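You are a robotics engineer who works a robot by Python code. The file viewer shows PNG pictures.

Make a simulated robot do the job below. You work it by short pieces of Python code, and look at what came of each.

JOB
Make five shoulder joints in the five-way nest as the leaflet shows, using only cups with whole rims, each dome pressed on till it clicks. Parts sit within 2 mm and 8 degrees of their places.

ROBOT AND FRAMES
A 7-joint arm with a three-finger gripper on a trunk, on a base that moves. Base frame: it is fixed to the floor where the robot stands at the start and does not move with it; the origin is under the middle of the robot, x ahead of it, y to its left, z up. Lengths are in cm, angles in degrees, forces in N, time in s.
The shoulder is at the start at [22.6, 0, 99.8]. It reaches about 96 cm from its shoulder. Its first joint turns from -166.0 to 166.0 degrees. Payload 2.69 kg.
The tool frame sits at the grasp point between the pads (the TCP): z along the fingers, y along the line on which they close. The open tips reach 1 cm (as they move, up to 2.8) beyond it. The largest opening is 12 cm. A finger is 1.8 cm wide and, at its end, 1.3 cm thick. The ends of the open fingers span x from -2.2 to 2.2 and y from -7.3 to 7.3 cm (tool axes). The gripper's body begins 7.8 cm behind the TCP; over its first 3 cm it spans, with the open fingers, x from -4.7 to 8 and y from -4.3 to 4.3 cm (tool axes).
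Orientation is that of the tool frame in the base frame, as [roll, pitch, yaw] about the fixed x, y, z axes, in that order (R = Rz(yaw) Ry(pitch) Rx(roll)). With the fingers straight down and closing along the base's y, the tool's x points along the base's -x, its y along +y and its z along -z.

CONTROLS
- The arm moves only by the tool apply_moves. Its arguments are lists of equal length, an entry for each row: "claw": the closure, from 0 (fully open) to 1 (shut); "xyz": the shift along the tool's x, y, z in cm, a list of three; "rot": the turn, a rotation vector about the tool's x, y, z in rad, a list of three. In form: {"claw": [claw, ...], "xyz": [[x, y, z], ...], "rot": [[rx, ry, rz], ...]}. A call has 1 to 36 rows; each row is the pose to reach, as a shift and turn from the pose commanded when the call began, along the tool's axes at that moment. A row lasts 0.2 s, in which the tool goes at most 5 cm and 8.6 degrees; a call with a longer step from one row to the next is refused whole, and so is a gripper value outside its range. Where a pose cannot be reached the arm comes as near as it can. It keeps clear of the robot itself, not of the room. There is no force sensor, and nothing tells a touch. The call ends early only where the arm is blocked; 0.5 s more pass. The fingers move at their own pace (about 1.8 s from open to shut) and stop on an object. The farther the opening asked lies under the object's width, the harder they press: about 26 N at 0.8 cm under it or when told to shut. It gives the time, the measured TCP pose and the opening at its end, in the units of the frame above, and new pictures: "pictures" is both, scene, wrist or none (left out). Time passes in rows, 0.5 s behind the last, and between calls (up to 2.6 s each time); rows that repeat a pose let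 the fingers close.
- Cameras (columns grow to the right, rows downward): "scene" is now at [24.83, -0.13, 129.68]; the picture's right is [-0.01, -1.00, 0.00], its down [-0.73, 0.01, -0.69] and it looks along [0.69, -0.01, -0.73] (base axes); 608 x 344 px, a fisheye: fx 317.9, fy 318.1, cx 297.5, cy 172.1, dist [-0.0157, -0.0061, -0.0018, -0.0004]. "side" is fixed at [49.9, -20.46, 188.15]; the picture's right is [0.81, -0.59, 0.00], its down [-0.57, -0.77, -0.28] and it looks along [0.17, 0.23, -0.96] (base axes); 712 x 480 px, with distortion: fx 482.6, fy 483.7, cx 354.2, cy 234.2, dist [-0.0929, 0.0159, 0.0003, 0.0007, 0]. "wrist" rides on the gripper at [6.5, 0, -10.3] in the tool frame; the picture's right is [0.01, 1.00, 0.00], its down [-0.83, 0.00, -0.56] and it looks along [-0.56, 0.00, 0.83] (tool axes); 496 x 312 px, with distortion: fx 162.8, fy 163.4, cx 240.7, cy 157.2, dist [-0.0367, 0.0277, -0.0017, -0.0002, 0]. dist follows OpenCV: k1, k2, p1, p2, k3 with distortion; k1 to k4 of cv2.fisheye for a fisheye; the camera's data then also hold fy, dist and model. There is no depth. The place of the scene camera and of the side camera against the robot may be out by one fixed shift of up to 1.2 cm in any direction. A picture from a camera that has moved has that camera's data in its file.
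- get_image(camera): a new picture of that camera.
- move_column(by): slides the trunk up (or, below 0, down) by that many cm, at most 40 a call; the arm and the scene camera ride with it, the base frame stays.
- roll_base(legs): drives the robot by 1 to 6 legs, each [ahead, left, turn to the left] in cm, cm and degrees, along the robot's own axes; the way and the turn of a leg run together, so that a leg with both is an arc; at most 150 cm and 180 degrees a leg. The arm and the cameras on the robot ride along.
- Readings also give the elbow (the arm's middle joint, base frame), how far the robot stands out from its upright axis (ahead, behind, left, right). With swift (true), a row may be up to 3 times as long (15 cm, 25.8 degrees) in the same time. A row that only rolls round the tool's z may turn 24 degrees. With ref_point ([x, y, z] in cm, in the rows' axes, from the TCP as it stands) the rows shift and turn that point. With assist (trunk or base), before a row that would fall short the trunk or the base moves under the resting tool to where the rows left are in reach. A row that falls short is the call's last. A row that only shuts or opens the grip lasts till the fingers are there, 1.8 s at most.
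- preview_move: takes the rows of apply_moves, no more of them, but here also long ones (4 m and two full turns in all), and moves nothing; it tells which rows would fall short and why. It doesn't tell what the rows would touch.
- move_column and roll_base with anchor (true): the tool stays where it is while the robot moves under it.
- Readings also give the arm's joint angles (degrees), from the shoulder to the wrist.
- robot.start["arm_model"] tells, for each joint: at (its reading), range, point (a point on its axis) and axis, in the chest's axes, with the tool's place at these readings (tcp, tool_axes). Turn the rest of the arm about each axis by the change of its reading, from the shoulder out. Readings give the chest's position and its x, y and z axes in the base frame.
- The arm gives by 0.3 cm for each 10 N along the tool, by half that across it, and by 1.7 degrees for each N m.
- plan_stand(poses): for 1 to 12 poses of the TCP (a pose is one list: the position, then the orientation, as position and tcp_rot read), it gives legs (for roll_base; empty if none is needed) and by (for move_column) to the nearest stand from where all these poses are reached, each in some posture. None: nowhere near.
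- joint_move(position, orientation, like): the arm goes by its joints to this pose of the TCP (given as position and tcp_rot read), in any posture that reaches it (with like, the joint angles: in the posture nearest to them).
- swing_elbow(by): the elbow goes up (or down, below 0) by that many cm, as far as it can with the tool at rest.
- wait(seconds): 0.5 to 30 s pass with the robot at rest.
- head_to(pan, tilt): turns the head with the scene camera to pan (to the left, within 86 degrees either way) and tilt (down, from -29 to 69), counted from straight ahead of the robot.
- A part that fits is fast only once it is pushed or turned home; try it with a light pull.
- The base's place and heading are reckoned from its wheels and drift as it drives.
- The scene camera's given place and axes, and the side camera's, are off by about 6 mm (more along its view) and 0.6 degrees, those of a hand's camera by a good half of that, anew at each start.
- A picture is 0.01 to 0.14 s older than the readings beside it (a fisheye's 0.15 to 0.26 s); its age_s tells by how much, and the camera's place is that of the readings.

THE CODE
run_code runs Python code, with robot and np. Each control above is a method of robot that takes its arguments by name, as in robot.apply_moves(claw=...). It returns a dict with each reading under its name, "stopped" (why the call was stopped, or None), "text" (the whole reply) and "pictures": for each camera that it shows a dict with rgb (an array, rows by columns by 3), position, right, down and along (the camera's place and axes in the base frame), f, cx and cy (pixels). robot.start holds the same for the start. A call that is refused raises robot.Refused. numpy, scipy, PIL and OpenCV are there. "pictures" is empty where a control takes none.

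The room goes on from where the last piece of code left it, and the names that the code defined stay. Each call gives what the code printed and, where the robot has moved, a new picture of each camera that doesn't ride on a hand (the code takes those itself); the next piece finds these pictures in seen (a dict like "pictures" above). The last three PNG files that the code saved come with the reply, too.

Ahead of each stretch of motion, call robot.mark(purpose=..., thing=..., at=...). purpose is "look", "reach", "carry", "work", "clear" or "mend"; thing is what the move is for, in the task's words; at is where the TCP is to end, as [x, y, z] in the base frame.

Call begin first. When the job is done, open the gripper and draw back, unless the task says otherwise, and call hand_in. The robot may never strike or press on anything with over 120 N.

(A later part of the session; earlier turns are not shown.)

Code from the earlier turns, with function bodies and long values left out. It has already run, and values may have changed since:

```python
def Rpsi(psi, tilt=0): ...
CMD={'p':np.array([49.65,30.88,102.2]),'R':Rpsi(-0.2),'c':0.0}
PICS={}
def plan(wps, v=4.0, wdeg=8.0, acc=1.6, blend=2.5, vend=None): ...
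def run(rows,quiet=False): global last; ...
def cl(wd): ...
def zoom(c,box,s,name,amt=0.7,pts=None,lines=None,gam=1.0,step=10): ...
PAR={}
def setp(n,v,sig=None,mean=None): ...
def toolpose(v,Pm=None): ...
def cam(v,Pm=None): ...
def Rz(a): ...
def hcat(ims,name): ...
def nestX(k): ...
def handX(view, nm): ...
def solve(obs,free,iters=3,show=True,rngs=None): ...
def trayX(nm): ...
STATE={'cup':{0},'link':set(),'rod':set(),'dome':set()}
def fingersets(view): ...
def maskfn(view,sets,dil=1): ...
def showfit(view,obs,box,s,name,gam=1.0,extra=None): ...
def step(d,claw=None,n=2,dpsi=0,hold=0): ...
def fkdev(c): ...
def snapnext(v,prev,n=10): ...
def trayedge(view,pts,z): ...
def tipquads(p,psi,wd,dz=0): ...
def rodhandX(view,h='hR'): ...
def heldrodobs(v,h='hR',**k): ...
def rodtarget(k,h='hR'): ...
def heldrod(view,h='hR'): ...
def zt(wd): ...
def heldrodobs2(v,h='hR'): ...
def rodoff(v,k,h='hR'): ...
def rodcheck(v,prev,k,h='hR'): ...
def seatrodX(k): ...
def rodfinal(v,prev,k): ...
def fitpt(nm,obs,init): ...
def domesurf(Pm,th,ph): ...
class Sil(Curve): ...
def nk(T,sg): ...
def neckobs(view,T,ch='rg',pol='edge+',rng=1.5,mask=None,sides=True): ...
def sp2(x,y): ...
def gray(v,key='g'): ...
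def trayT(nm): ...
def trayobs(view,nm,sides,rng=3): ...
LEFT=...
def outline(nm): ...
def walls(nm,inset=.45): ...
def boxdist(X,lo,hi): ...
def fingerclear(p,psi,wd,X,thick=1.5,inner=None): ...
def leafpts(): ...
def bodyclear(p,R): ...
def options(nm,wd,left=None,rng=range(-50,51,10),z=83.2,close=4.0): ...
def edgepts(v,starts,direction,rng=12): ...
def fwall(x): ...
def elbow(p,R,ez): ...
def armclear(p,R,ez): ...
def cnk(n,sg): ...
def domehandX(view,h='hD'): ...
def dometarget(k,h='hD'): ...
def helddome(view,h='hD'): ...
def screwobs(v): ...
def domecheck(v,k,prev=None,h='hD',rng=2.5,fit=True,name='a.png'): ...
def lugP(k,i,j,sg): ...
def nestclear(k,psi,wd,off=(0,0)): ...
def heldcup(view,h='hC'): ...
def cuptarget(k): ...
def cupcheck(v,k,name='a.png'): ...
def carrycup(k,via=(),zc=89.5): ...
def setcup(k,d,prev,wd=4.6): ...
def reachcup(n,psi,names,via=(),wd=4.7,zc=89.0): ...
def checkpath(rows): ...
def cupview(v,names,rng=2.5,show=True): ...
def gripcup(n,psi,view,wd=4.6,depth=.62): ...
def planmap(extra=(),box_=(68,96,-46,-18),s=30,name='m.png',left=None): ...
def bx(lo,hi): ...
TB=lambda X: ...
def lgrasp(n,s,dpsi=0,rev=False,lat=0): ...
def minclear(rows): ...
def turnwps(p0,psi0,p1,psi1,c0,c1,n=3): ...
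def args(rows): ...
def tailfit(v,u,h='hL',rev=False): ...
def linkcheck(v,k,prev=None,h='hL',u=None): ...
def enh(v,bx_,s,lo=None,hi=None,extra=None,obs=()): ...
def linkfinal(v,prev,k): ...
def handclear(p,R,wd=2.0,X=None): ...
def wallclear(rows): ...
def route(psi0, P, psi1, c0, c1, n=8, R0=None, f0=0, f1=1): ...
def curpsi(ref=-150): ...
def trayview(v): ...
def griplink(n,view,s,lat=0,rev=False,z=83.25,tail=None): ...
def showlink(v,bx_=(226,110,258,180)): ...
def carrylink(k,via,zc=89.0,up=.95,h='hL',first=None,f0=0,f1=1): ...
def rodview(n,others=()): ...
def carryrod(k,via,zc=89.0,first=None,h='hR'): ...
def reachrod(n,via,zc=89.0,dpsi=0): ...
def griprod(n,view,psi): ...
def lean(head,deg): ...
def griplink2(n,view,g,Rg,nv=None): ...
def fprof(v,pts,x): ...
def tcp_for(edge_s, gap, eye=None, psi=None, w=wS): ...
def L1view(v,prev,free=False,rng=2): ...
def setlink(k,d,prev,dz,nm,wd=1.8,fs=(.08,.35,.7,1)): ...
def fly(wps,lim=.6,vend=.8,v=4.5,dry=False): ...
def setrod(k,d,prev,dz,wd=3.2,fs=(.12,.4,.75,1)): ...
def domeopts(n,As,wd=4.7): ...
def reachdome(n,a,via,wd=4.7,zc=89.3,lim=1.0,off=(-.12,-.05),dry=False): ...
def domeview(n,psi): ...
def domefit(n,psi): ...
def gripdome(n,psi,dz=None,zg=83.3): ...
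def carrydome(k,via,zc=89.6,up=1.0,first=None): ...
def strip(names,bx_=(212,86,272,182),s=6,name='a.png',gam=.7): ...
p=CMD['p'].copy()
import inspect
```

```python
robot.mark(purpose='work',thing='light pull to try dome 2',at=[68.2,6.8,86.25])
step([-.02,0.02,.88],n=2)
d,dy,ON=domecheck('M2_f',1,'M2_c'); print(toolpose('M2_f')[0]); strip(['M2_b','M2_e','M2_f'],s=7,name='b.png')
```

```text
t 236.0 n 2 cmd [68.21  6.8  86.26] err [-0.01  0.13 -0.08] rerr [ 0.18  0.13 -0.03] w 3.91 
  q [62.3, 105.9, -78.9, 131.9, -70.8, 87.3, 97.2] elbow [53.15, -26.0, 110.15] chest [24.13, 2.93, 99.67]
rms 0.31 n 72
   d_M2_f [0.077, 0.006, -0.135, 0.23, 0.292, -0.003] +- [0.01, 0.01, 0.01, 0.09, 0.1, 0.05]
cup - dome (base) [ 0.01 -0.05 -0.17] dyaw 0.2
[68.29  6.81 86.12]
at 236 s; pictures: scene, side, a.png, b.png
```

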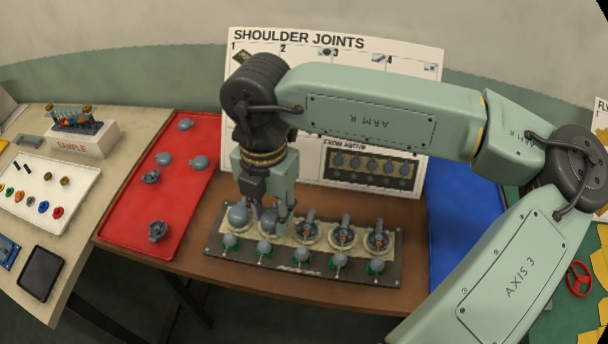

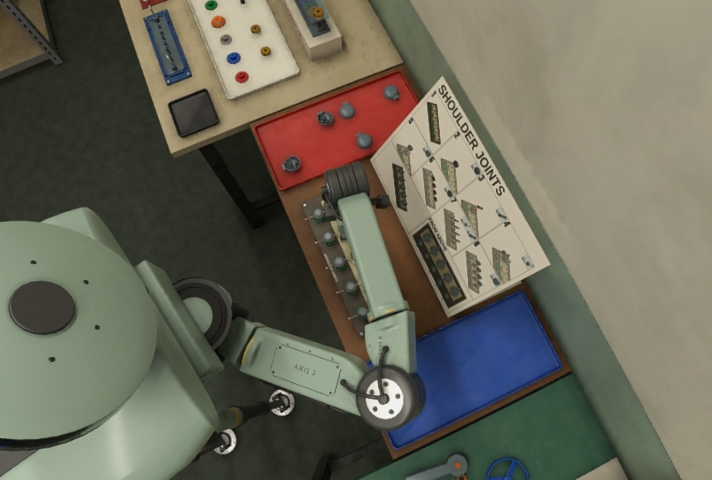

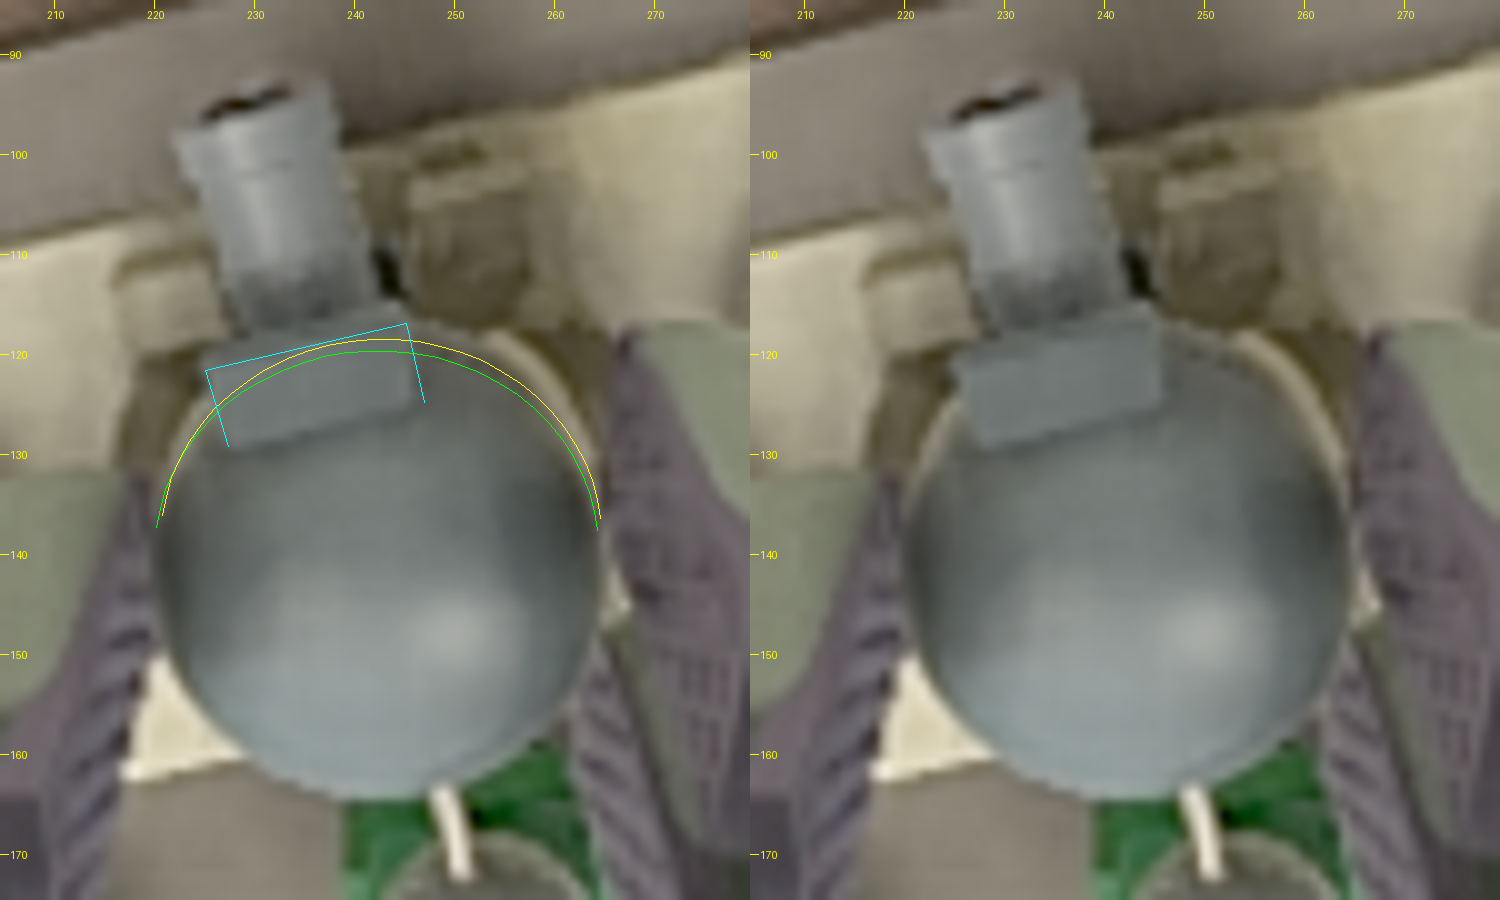

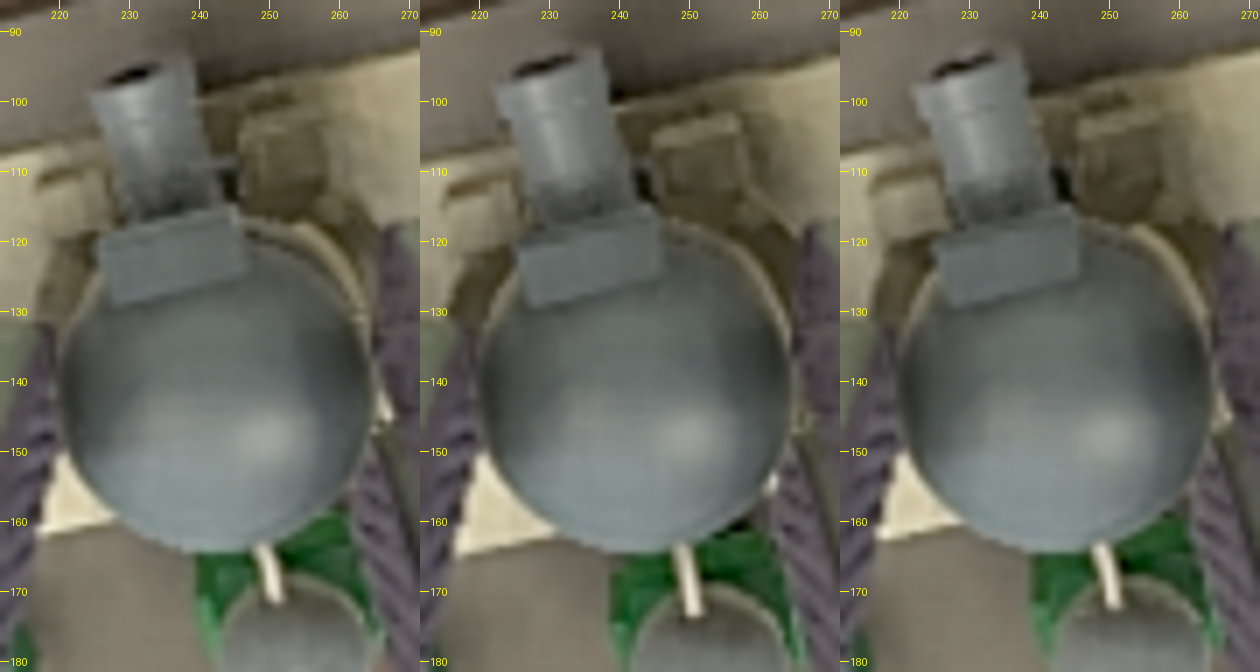

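```python
import cv2
def pshift(a,b,box,s=8):
    x0,y0,x1,y1=box
    def G(n):
        im=np.asarray(PICS[n]['rgb'],np.float32).mean(2); return cv2.GaussianBlur(im,(0,0),.6)
    A,B=G(a),G(b); T=A[y0:y1,x0:x1]; best=None
    for dx in np.arange(-4,4.01,.1):
        for dy in np.arange(-4,4.01,.1):
            P=cv2.getRectSubPix(B,(x1-x0,y1-y0),((x0+x1-1)/2+dx,(y0+y1-1)/2+dy)); c=np.corrcoef(P.ravel(),T.ravel())[0,1]
            if best is None or c>best[0]: best=(c,dx,dy)
    return np.round(best,2)
def predshift(a,b,X):
    return None
for pair in [('M2_e','M2_f'),('M2_d','M2_f'),('M2_c','M2_d'),('M2_b','M2_c')]:
    print(pair,'tail',pshift(*pair,(224,92,238,104)),'neck',pshift(*pair,(224,116,244,132)),'nest',pshift(*pair,(196,100,222,118)))
print('M1',pshift('M1_f','M1_g',(218,93,233,105)),pshift('M1_f','M1_g',(220,116,240,132)),pshift('M1_f','M1_g',(196,100,216,122)))
strip(['M2_c','M2_d','M2_e','M2_f'],(216,86,268,136),s=9,name='a.png',gam=.55)
```

```text
('M2_e', 'M2_f') tail [ 0.99 -0.3   0.  ] neck [ 0.97  0.3  -0.2 ] nest [ 0.99  0.7  -1.4 ]
('M2_d', 'M2_f') tail [ 0.99 -0.5  -0.1 ] neck [ 0.96  0.2  -0.2 ] nest [ 0.99  1.2  -1.8 ]
('M2_c', 'M2_d') tail [ 0.99 -0.6   1.  ] neck [0.95 0.2  0.4 ] nest [ 0.99 -1.    1.4 ]
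('M2_b', 'M2_c') tail [ 0.98 -0.8  -2.  ] neck [ 0.96 -0.4   0.2 ] nest [ 0.99 -1.3   0.7 ]
M1 [ 1.  -0.1  0. ] [ 0.97 -0.1   0.1 ] [ 0.99  0.8  -1.9 ]
at 236 s; pictures: a.png
```

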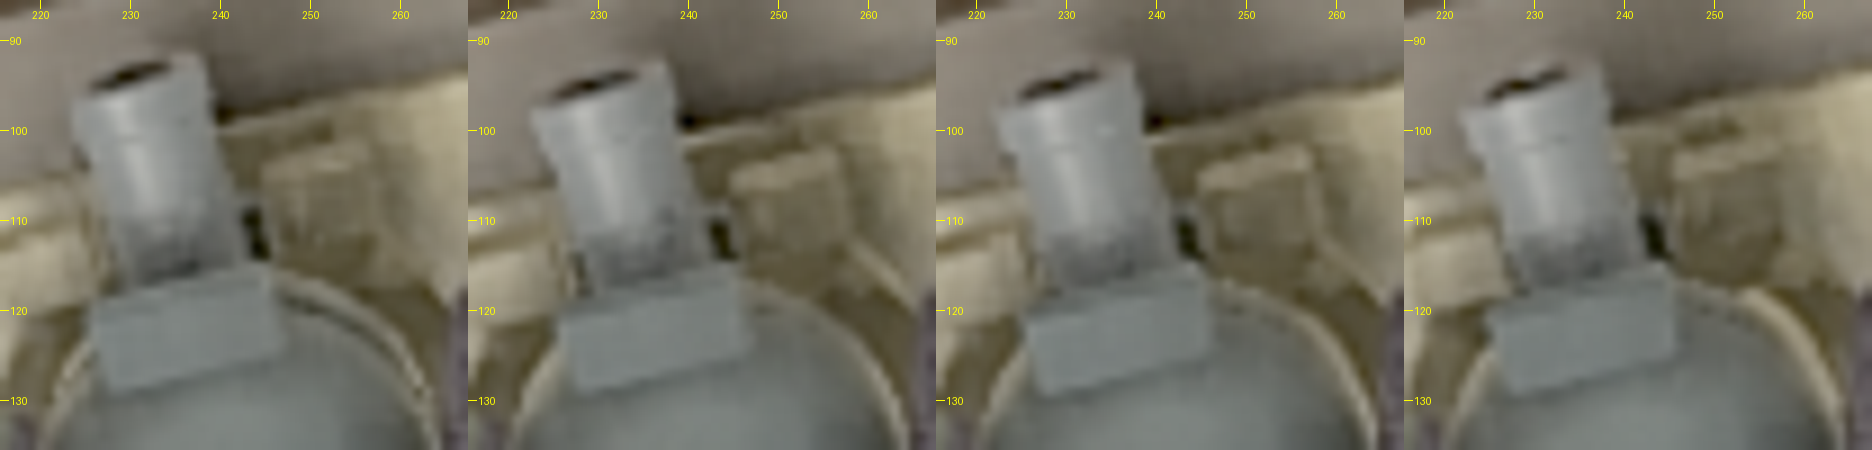

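```python
def refit_hD(v,z,u=None):
    old=PAR['hD'].copy(); setp('hD',np.r_[old[:2],z,old[3:]],[.15,.06,.01,.5,.5,3])
    T=domehandX(v); O=neckobs(v,T,ch='g',pol='edge',rng=2)
    return O,T
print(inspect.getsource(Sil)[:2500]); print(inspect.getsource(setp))
```

```text
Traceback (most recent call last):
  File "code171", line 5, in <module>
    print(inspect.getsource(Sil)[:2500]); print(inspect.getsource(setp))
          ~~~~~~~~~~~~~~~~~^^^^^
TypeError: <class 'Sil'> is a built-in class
at 236 s; pictures: none, as the robot has not moved
```

```python
hD0=PAR['hD'].copy()
for v in ['M2_a','M2_f','M2_e']:
    setp('hD',np.r_[.08,.03,-2.87,0,0,193.9],[.15,.06,.01,.3,.3,3])
    T=domehandX(v); O=neckobs(v,T,ch='g',pol='edge',rng=2)[0:3]
    S=Sil(v,T,'edge','rg',rng=2,mask=maskfn(v,fingersets(v),0),zmin=.3,thr=5)
    solve([S]+O,['hD'])
hcat([showfit(v,[S]+O,(210,105,275,170),12,None,gam=.7),zoom(PICS[v],(210,105,275,170),12,None,gam=.7)],'a.png')
```

```text
(s, view, T, kind='edge+', ch='rg', skip=28, zmin=-1, **k)
rms 2.14 n 23
   hD [-0.098, -0.001, -2.866, 0.04, 0.311, 193.332] +- [0.01, 0.02, 0.01, 0.3, 0.28, 0.54]
rms 2.01 n 25
   hD [-0.068, 0.051, -2.868, 0.069, 0.284, 195.262] +- [0.01, 0.02, 0.01, 0.3, 0.28, 0.46]
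rms 1.94 n 25
   hD [0.012, 0.115, -2.871, 0.046, -0.072, 196.194] +- [0.01, 0.02, 0.01, 0.3, 0.28, 0.44]
at 236 s; pictures: a.png
```

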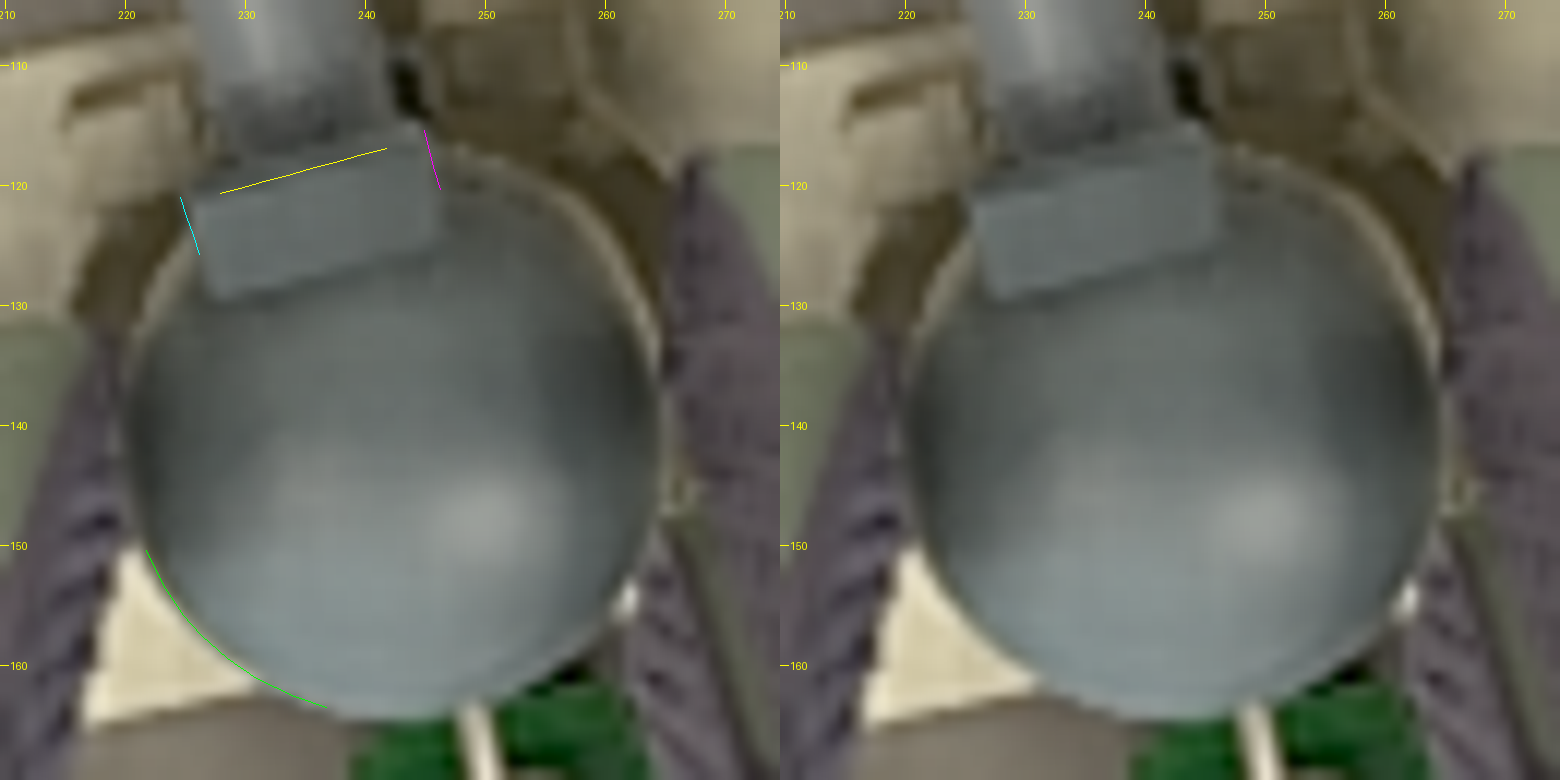

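```python
setp('hD',[.06,.035,-2.87,0,0,193.9],[.1,.03,.04,1,1,3])
robot.mark(purpose='work',thing='set joint 2 back in its pocket',at=[68.2,6.76,85.8])
p=CMD['p']+[-.02,-.04,-.49]; R=CMD['R'].copy()
run([((CMD['p']+p)/2,R,CMD['c']),(p,R,CMD['c'])])
d,dy,ON=domecheck('M2_g',1,'M2_f'); print(toolpose('M2_g')[0], handX('M2_g','hD')(PAR,[0,0,0])[0]-nestX(1)(PAR,[0,0,0])[0])
```

```text
t 236.5 n 2 cmd [68.19  6.76 85.77] err [0.04 0.11 0.05] rerr [ 0.18  0.13 -0.03] w 3.91 
  q [62.3, 105.6, -79.5, 132.0, -71.3, 87.0, 97.2] elbow [53.07, -25.83, 110.08] chest [24.12, 2.92, 99.69]
rms 0.28 n 69
   d_M2_g [0.109, 0.012, 0.008, 0.353, 0.398, -0.078] +- [0.01, 0.01, 0.01, 0.09, 0.1, 0.05]
cup - dome (base) [-0.06  0.01  0.02] dyaw 0.28
[68.3   6.78 85.78] [ 0.02  0.05 82.91]
at 237 s; pictures: scene, side, a.png
```

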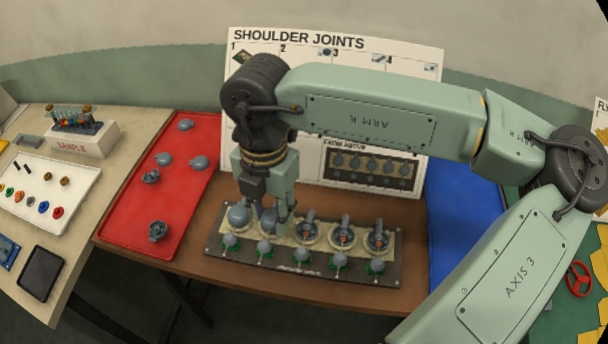

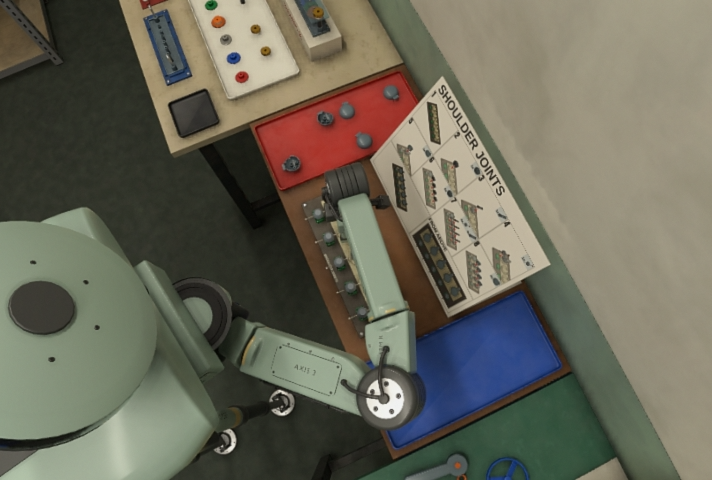

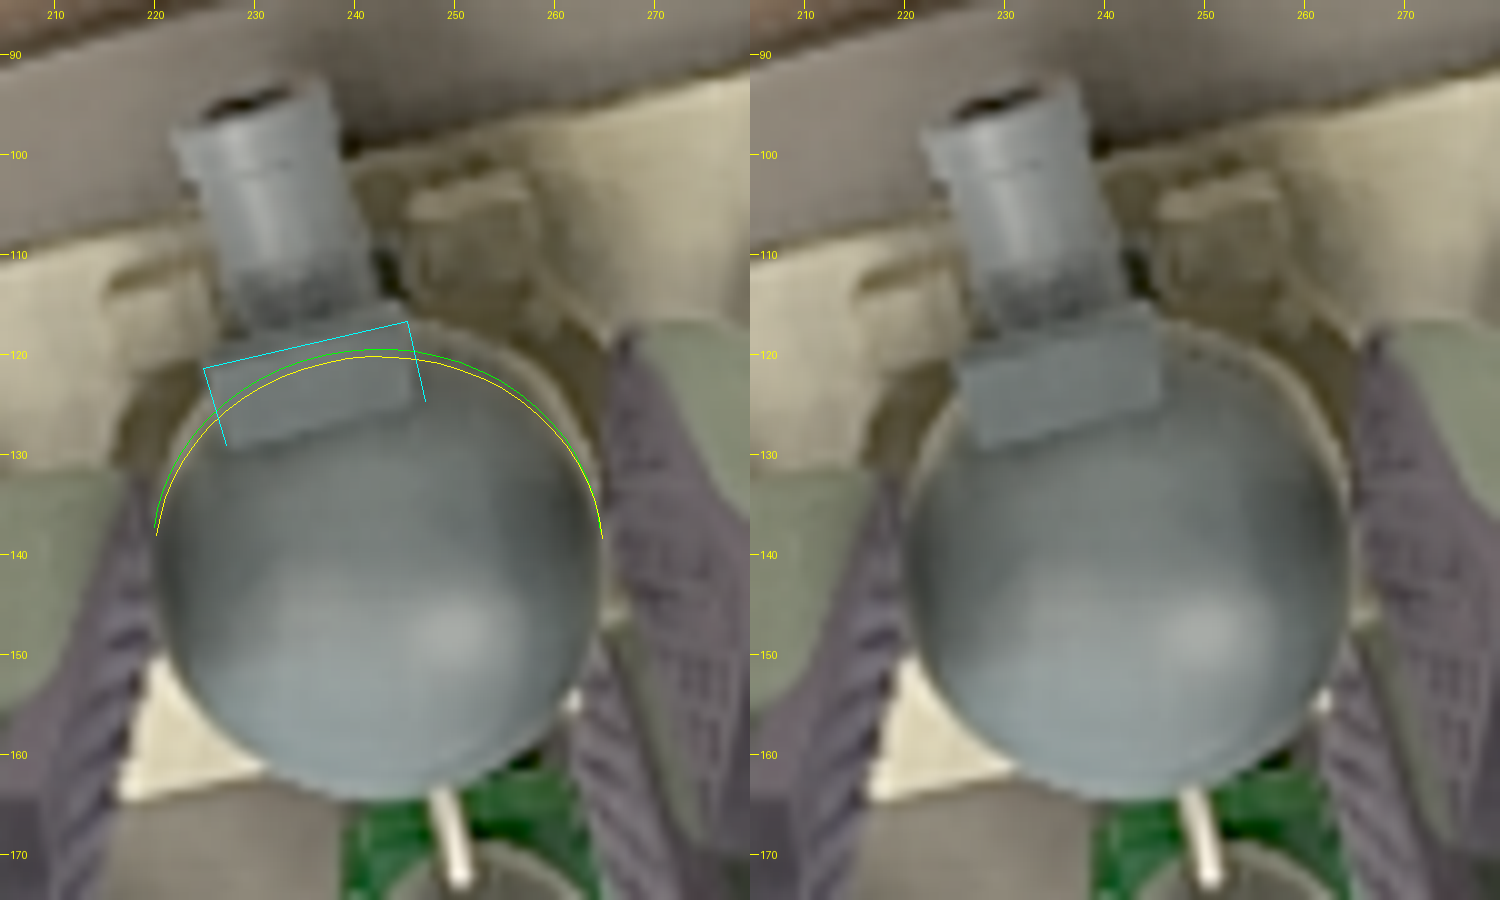

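```python
robot.mark(purpose='clear',thing='joint 2',at=[68.2,6.76,85.8])
run([(CMD['p'].copy(),CMD['R'].copy(),cl(4.7))]); STATE['dome'].add(1)
snapnext('M2_h','M2_g'); print(pshift('M2_g','M2_h',(224,92,238,104)),pshift('M2_g','M2_h',(224,116,244,132)),pshift('M2_g','M2_h',(196,100,216,118)))
strip(['M2_g','M2_h'],(190,80,300,200),s=7,name='a.png')
print(LEFT)
for n,As in [('domeb',[-30,-20,-15,-10,0,10]),('domea',[-20,-10,0,10,20]),('domee',[-20,-10,0,10,20])]:
    print(n,PAR[n]); domeopts(n,As)
```

```text
t 237.1 n 1 cmd [68.19  6.76 85.77] err [-0.07  0.24 -0.19] rerr [ 0.22 -0.   -0.03] w 4.71 
  q [62.3, 105.6, -79.6, 132.1, -71.4, 86.9, 97.3] elbow [53.07, -25.83, 110.08] chest [24.12, 2.93, 99.68]
[0.99 0.2  0.1 ] [ 0.91 -0.2   0.4 ] [ 0.99 -0.5   0.3 ]
{'cupF', 'domee', 'cupA', 'domeb', 'domea'}
domeb [86.58 32.75 64.93]
-30 -145 nb 1.14 wall 2.19 {'body': 10.0, 'back': 11.8, 'cam': 14.1, 'fing': 9.5, 'wrist': 12.6, 'drum': 14.0} 14.0
-20 -135 nb 0.60 wall 2.60 {'body': 9.8, 'back': 11.2, 'cam': 14.3, 'fing': 9.9, 'wrist': 12.6, 'drum': 14.0} 14.9
-15 -130 nb 0.39 wall 2.84 {'body': 9.9, 'back': 10.9, 'cam': 14.4, 'fing': 10.2, 'wrist': 12.6, 'drum': 14.0} 15.5
-10 -125 nb 0.23 wall 3.10 {'body': 10.0, 'back': 10.7, 'cam': 14.5, 'fing': 10.5, 'wrist': 12.6, 'drum': 14.0} 15.7
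0 -115 nb 0.14 wall 3.67 {'body': 10.3, 'back': 10.4, 'cam': 14.7, 'fing': 11.1, 'wrist': 12.6, 'drum': 14.0} 15.9
10 -105 nb 0.23 wall 3.28 {'body': 10.8, 'back': 10.3, 'cam': 15.0, 'fing': 11.9, 'wrist': 12.6, 'drum': 14.0} 16.0
domea [85.22 23.41 97.5 ]
-20 -103 nb 5.83 wall 1.50 {'body': 1.8, 'back': 3.0, 'cam': 6.2, 'fing': 2.7, 'wrist': 5.0, 'drum': 8.0} 15.4
-10 -93 nb 5.33 wall 1.94 {'body': 2.3, 'back': 2.4, 'cam': 6.4, 'fing': 3.2, 'wrist': 5.0, 'drum': 8.0} 15.2
0 -83 nb 4.89 wall 1.62 {'body': 3.0, 'back': 2.1, 'cam': 6.7, 'fing': 3.4, 'wrist': 5.0, 'drum': 8.0} 14.8
10 -73 nb 4.31 wall 1.10 {'body': 3.4, 'back': 2.3, 'cam': 7.0, 'fing': 3.0, 'wrist': 5.0, 'drum': 8.0} 14.6
20 -63 nb 3.75 wall 0.66 {'body': 3.5, 'back': 2.5, 'cam': 7.1, 'fing': 2.4, 'wrist': 5.0, 'drum': 8.0} 14.5
domee [ 99.1   30.61 -92.04]
-20 -292 nb 6.73 wall 1.48 {'body': 12.8, 'back': 15.3, 'cam': 6.8, 'fing': 13.5, 'wrist': 11.2, 'drum': 9.7} 3.1
-10 -282 nb 7.00 wall 1.57 {'body': 12.5, 'back': 15.1, 'cam': 6.7, 'fing': 12.8, 'wrist': 11.2, 'drum': 9.7} 3.3
0 -272 nb 6.90 wall 1.48 {'body': 11.8, 'back': 14.7, 'cam': 6.9, 'fing': 12.1, 'wrist': 11.2, 'drum': 9.7} 3.3
10 -262 nb 6.57 wall 1.50 {'body': 11.2, 'back': 14.4, 'cam': 7.5, 'fing': 11.5, 'wrist': 11.2, 'drum': 9.7} 3.1
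20 -252 nb 6.41 wall 1.63 {'body': 10.7, 'back': 14.1, 'cam': 8.5, 'fing': 11.1, 'wrist': 11.2, 'drum': 9.7} 2.5
at 237 s; pictures: scene, side, a.png
```

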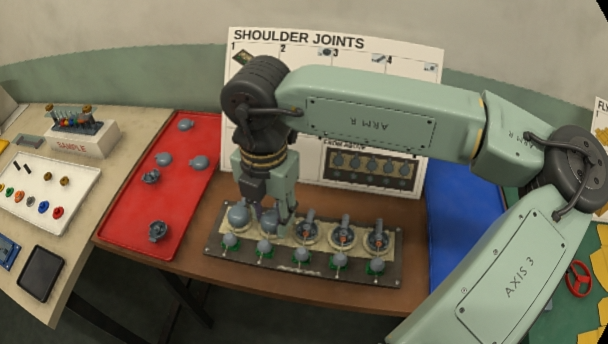

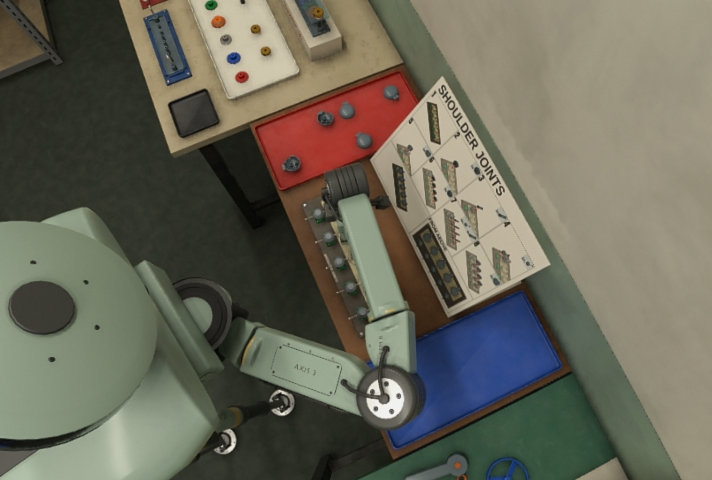

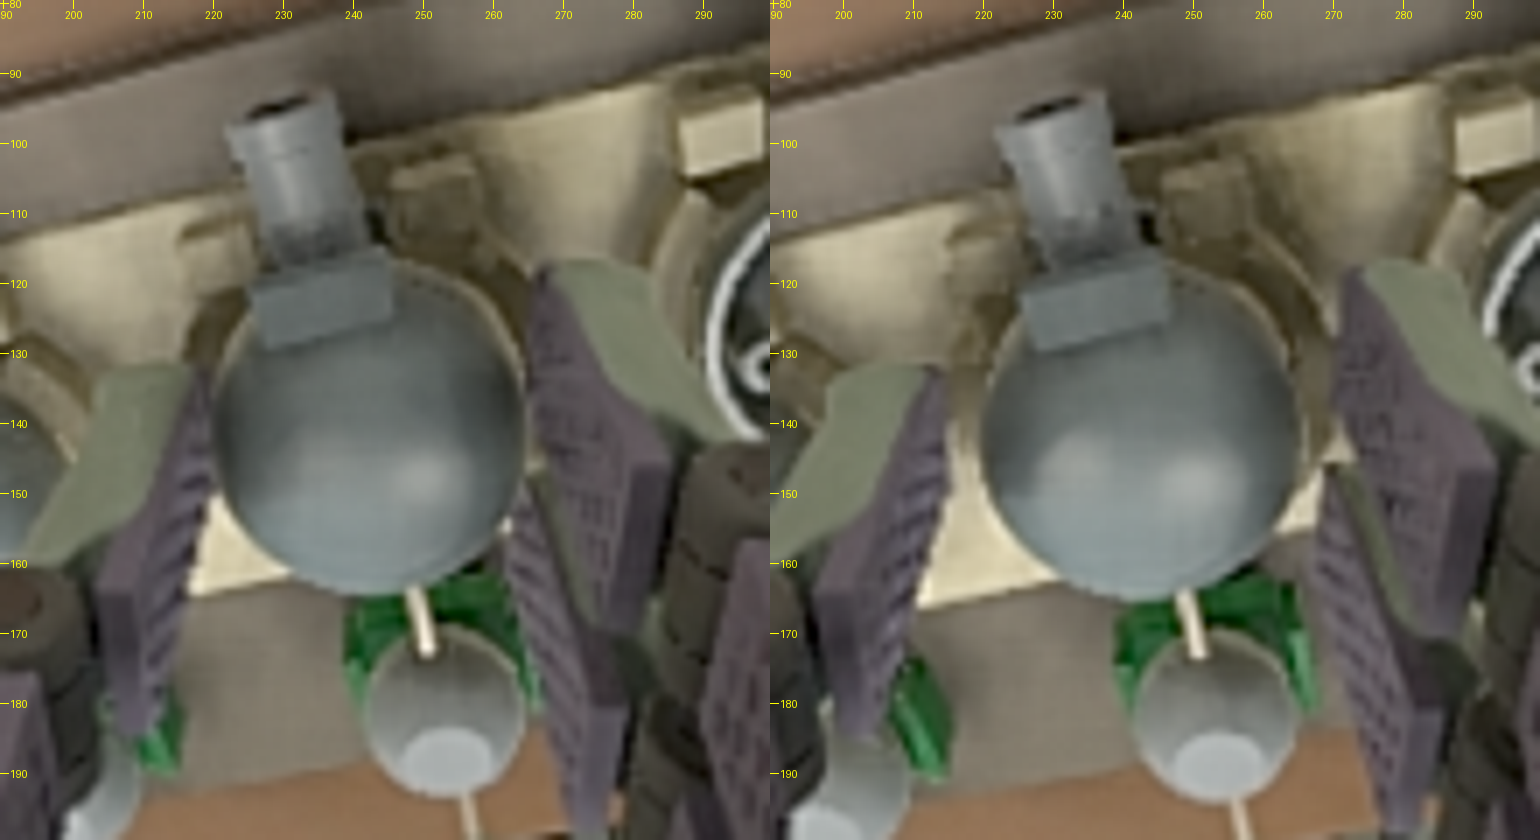

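```python
n='domeb'; rows=reachdome(n,-19,via=[(71,17),(81.5,29.5)],dry=True); print(minclear(rows))
psi=reachdome(n,-19,via=[(71,17),(81.5,29.5)])
domefit(n,psi)
```

```text
{'body': 10.3, 'back': 11.8, 'cam': 9.6, 'fing': 6.2, 'wrist': 13.2, 'drum': 14.8, 'arm': 12.3, 'bw': 15.1}
15 every row is in reach
{'body': 10.3, 'back': 11.8, 'cam': 9.6, 'fing': 6.2, 'wrist': 13.2, 'drum': 14.8, 'arm': 12.3, 'bw': 15.1}
6.2
{'body': 10.3, 'back': 11.8, 'cam': 9.6, 'fing': 6.2, 'wrist': 13.2, 'drum': 14.8, 'arm': 12.3, 'bw': 15.1}
15 every row is in reach
t 240.4 n 15 cmd [86.46 32.7  85.7 ] err [-0.1   0.16 -0.05] rerr [ 0.21  0.07 -0.03] w 4.71 
  q [8.7, 100.4, -88.8, 76.0, -80.1, 93.6, 21.7] elbow [69.61, 0.97, 106.54] chest [24.13, 2.93, 99.69]
[ 0.19  0.12 -0.14 -0.17  0.22 -0.06]
rms 1.69 n 34
   d_domeb_h [0.167, -0.093, 0.019, -0.285, 0.722, 0.887] +- [0.03, 0.03, 0.03, 0.23, 0.18, 0.12]
rms 1.9 n 36
   d_domeb_h [0.159, -0.042, -0.005, -0.243, 0.59, 0.661] +- [0.04, 0.03, 0.03, 0.23, 0.19, 0.15]
   domeb [86.58, 32.876, 63.498] +- [0.03, 0.03, 0.78]
rms 1.33 n 102
   d_domeb_h [-0.051, 0.252, -0.118, -0.182, -0.726, -0.141] +- [0.02, 0.02, 0.02, 0.23, 0.11, 0.05]
rms 0.93 n 117
   d_domeb_h [-0.039, 0.256, 0.055, -0.241, -0.18, -0.033] +- [0.02, 0.02, 0.03, 0.22, 0.13, 0.05]
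   domeb [86.467, 32.767, 67.576] +- [0.02, 0.01, 0.34]
[86.42 32.96 85.75] [-0.03  0.32 -0.09  0.08  0.06  0.1 ]
at 240 s; pictures: scene, side, a.png
```

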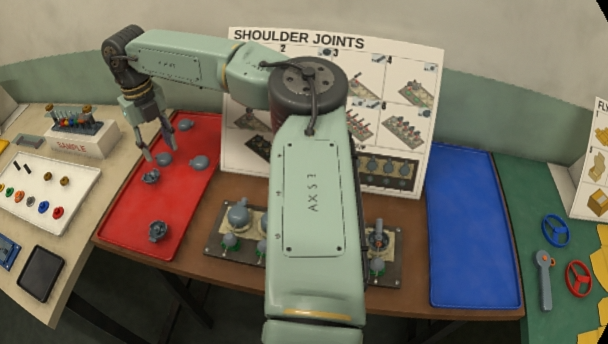

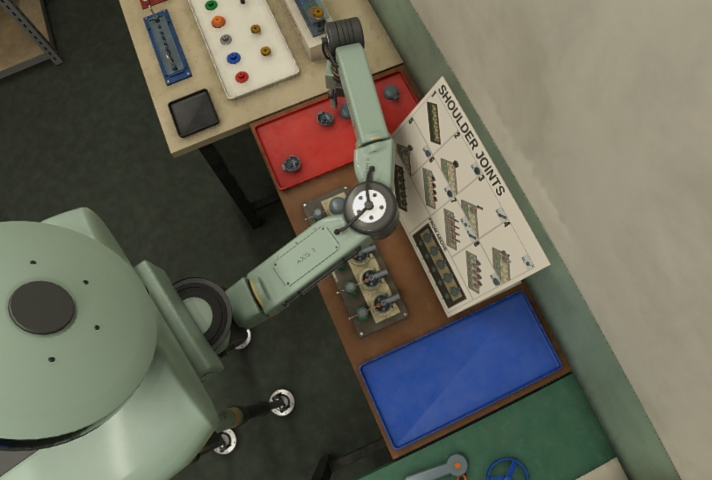

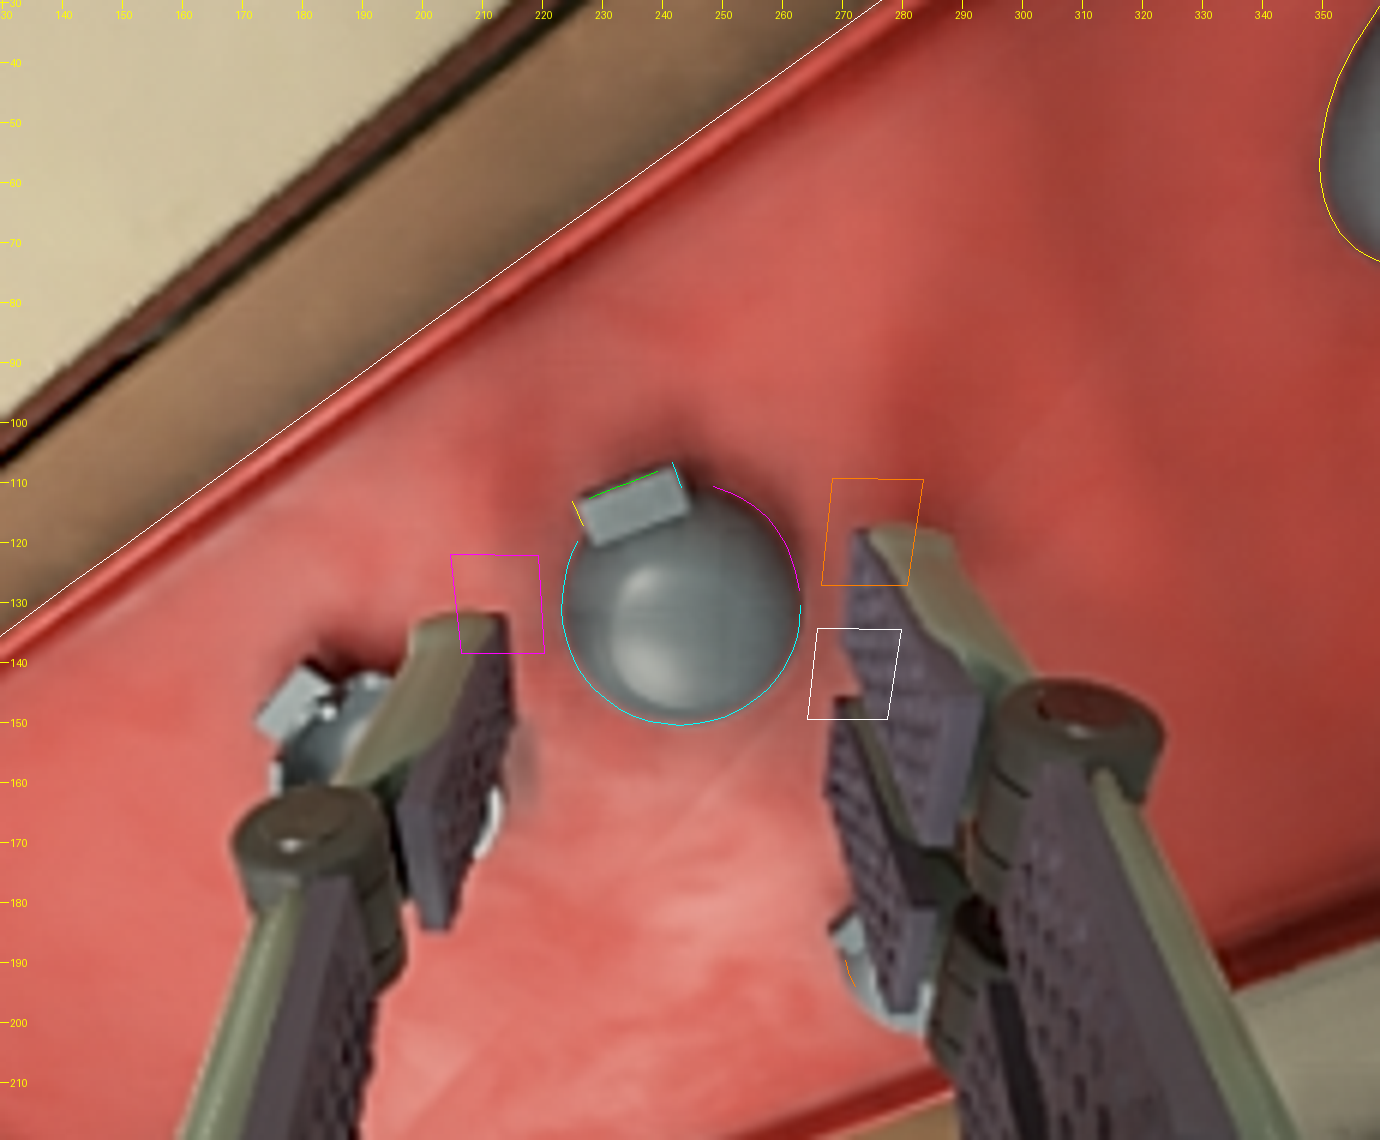

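```python
v='domeb_h'; m=maskfn(v,fingersets(v))
setp('domeb',[86.55,32.75,66],[.08,.08,4]); setp('d_'+v,[0.1,0.2,-.1,-.17,.1,-.06],[.15,.15,.07,.25,.25,.25])
S=[Sil(v,trayX(u),'edge+','rg',rng=3,mask=m,zmin=-1,thr=6) for u in ('domeb','domea')]; TR=trayobs(v,'trayR','L',rng=2.5); N=neckobs(v,trayX('domeb'),ch='g',pol='edge-',rng=2)
solve(S[:1]+N,['d_'+v,'domeb'])
for o in S+TR+N:
    o.measure(); r=o.res(PAR,cam(v,PAR)); print(len(r),np.round(np.mean(r),2) if len(r) else None,np.round(np.std(r),2) if len(r) else None)
print(toolpose(v)[0], np.r_[PAR['domeb'][:2],0]-toolpose(v)[0])
showfit(v,S+TR+N,(130,0,420,220),5,'a.png',gam=.8,extra=tipquads(np.r_[PAR['domeb'][:2],83.32],psi,PICS[v]['width']))
print(PAR['cupF'],psi)
```

```text
rms 0.6 n 55
   d_domeb_h [0.09, 0.237, 0.109, -0.097, 0.065, -0.065] +- [0.07, 0.07, 0.03, 0.23, 0.24, 0.25]
   domeb [86.553, 32.74, 67.343] +- [0.07, 0.07, 0.42]
39 0.42 0.51
4 -0.79 0.47
17 -0.34 0.09
8 -0.25 0.17
4 -0.07 0.62
4 -0.14 0.47
[86.55 32.94 85.81] [  0.01  -0.2  -85.81]
[80.8  34.12 92.  ] -134.07072927789352
at 240 s; pictures: a.png
```

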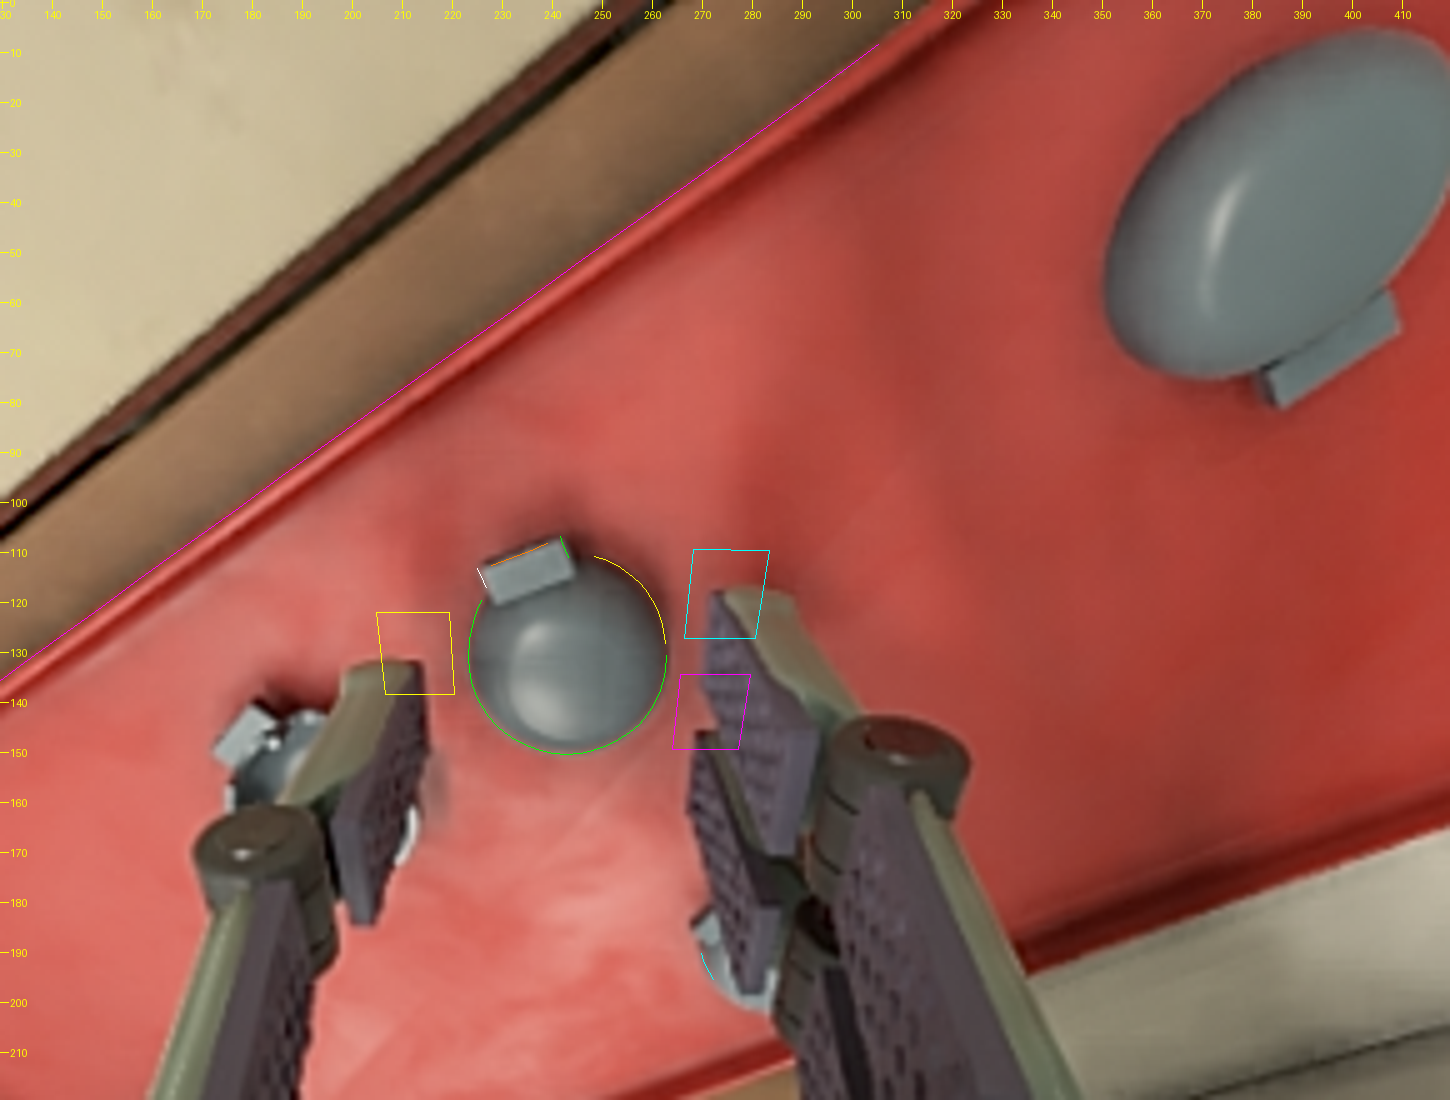

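```python
for u in [k for k in PICS if k.startswith('dome') or k.startswith('Dc') or k.startswith('M1') or k.startswith('M2')]:
    c=PICS[u]; print(u,'cmd',np.round(c['cmd_p'],2),'fk',np.round(fkdev(c)[:3],2),'d',np.round(PAR.get('d_'+u,np.zeros(3))[:3],2),'d-fk z',round(PAR.get('d_'+u,np.zeros(3))[2]-fkdev(c)[2],2),'w',c['width'])
```

```text
Dc_h cmd [93.14 23.22 85.6 ] fk [-0.07  0.3  -0.03] d [ 0.17  0.06 -0.03] d-fk z 0.0 w 4.84
Dc_d cmd [92.87 23.13 83.3 ] fk [-0.09  0.21 -0.09] d [ 0.11  0.04 -0.07] d-fk z 0.03 w 4.84
Dc_g cmd [92.87 23.13 83.3 ] fk [-0.13  0.31 -0.09] d [ 0.08  0.14 -0.07] d-fk z 0.03 w 3.85
M1_a cmd [69.47 12.92 86.82] fk [-0.15  0.18  0.01] d [-0.08 -0.01 -0.01] d-fk z -0.02 w 3.85
M1_b cmd [69.58 12.89 86.27] fk [-0.04  0.14 -0.03] d [ 0.03 -0.07 -0.04] d-fk z -0.02 w 3.85
M1_c cmd [69.49 12.92 86.02] fk [-0.04  0.19 -0.01] d [-0.   -0.02 -0.01] d-fk z 0.0 w 3.85
M1_d cmd [69.49 12.9  85.52] fk [-0.1   0.24  0.26] d [-0.05 -0.01  0.28] d-fk z 0.02 w 3.85
M1_e cmd [69.57 12.87 85.02] fk [-0.06  0.29  0.68] d [-0.05  0.02  0.58] d-fk z -0.1 w 3.85
M1_f cmd [69.5  12.89 85.93] fk [-0.03  0.27  0.06] d [ 0.02  0.02 -0.04] d-fk z -0.1 w 3.85
M1_g cmd [69.5  12.89 86.38] fk [-0.05  0.23  0.03] d [-0.01  0.02 -0.09] d-fk z -0.12 w 3.85
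M1_h cmd [69.5  12.85 85.82] fk [-0.01  0.19  0.02] d [ 0.06 -0.   -0.05] d-fk z -0.07 w 4.78
domed_h cmd [93.03 32.01 85.7 ] fk [-0.18  0.31  0.1 ] d [-0.01  0.11  0.21] d-fk z 0.11 w 4.69
domed_d cmd [93.11 31.98 83.21] fk [-0.08  0.24  0.04] d [0.09 0.07 0.09] d-fk z 0.05 w 4.69
domed_g cmd [93.11 31.98 83.21] fk [-0.11  0.31  0.03] d [0.09 0.04 0.13] d-fk z 0.09 w 3.91
M2_a cmd [68.27  6.85 86.96] fk [-0.02  0.17  0.01] d [ 0.   -0.09 -0.  ] d-fk z -0.01 w 3.91
M2_b cmd [68.29  6.85 86.38] fk [ 0.02  0.21 -0.04] d [ 0.06 -0.01 -0.04] d-fk z -0.0 w 3.91
M2_c cmd [68.25  6.78 86.08] fk [-0.04  0.19 -0.01] d [ 0.04 -0.04 -0.04] d-fk z -0.03 w 3.91
M2_d cmd [68.25  6.78 85.63] fk [0.03 0.19 0.2 ] d [ 0.06 -0.06  0.17] d-fk z -0.03 w 3.91
M2_e cmd [68.23  6.78 85.38] fk [0.05 0.28 0.37] d [ 0.06 -0.01  0.38] d-fk z 0.01 w 3.91
M2_f cmd [68.21  6.8  86.26] fk [-0.    0.23 -0.08] d [ 0.08  0.01 -0.13] d-fk z -0.06 w 3.91
M2_g cmd [68.19  6.76 85.77] fk [0.05 0.23 0.02] d [0.11 0.01 0.01] d-fk z -0.01 w 3.91
M2_h cmd [68.19  6.76 85.77] fk [ 0.02  0.24 -0.06] d [ 0.08  0.02 -0.08] d-fk z -0.01 w 4.71
domeb_h cmd [86.46 32.7  85.7 ] fk [-0.03  0.32 -0.09] d [0.09 0.24 0.11] d-fk z 0.19 w 4.71
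at 240 s; pictures: none, as the robot has not moved
```

```python
def domerel(v,n,prior=None):
    m=maskfn(v,fingersets(v)); f=fkdev(PICS[v]); d=(PAR['d_'+v] if prior is None else prior).copy(); d[2]=f[2]; setp('d_'+v,d,[.2,.2,.008,.1,.1,.1])
    S=Sil(v,trayX(n),'edge+','rg',rng=2.5,mask=m,zmin=-1,thr=6); N=neckobs(v,trayX(n),ch='g',pol='edge-',rng=2)
    setp(n,PAR[n],[.003,.003,4]); solve([S]+N,['d_'+v,n]); e=np.r_[PAR[n][:2],0]-toolpose(v)[0]; print('dome-TCP',np.round(e[:2],3),'tool',np.round(Rz(-curpsi(-175))@np.r_[e[:2],0],3),'z',round(-e[2],2)); return [S]+N,e
def downdome(n,psi,zg=83.27):
    v=n+'_h'; O,e=domerel(v,n); d=PAR['d_'+v]
    pg=np.r_[CMD['p'][:2]+.85*e[:2],zg+.03]; Rg=Rpsi(psi); c=CMD['c']
    run(plan([(pg+[0,0,1.1],Rg,c),(pg,Rg,c)],v=1.3,acc=0.5,blend=.3))
    w=n+'_d'; snapnext(w,v,12); O,e=domerel(w,n); showfit(w,O,(170,90,310,190),9,'a.png',gam=.8); return e
e=downdome('domeb',psi)
```

```text
rms 1.09 n 54
   d_domeb_h [0.038, 0.182, -0.076, -0.132, 0.08, -0.065] +- [0.01, 0.01, 0.01, 0.1, 0.1, 0.1]
   domeb [86.553, 32.74, 67.26] +- [0.0, 0.0, 0.37]
dome-TCP [ 0.06 -0.15] tool [0.06 0.14 0.  ] z 85.62
t 241.7 n 5 cmd [86.51 32.58 83.3 ] err [-0.05  0.06  0.12] rerr [ 0.28  0.   -0.03] w 4.71 
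  q [9.3, 98.7, -90.1, 77.5, -81.4, 91.7, 22.3] elbow [69.78, 0.82, 105.12] chest [24.13, 2.93, 99.69]
rms 1.59 n 54
   d_domeb_d [-0.063, 0.123, -0.053, -0.14, 0.093, -0.065] +- [0.01, 0.01, 0.01, 0.1, 0.1, 0.1]
   domeb [86.553, 32.74, 66.604] +- [0.0, 0.0, 0.34]
dome-TCP [0.11 0.04] tool [-0.1   0.05  0.  ] z 83.25
at 242 s; pictures: scene, side, a.png
```

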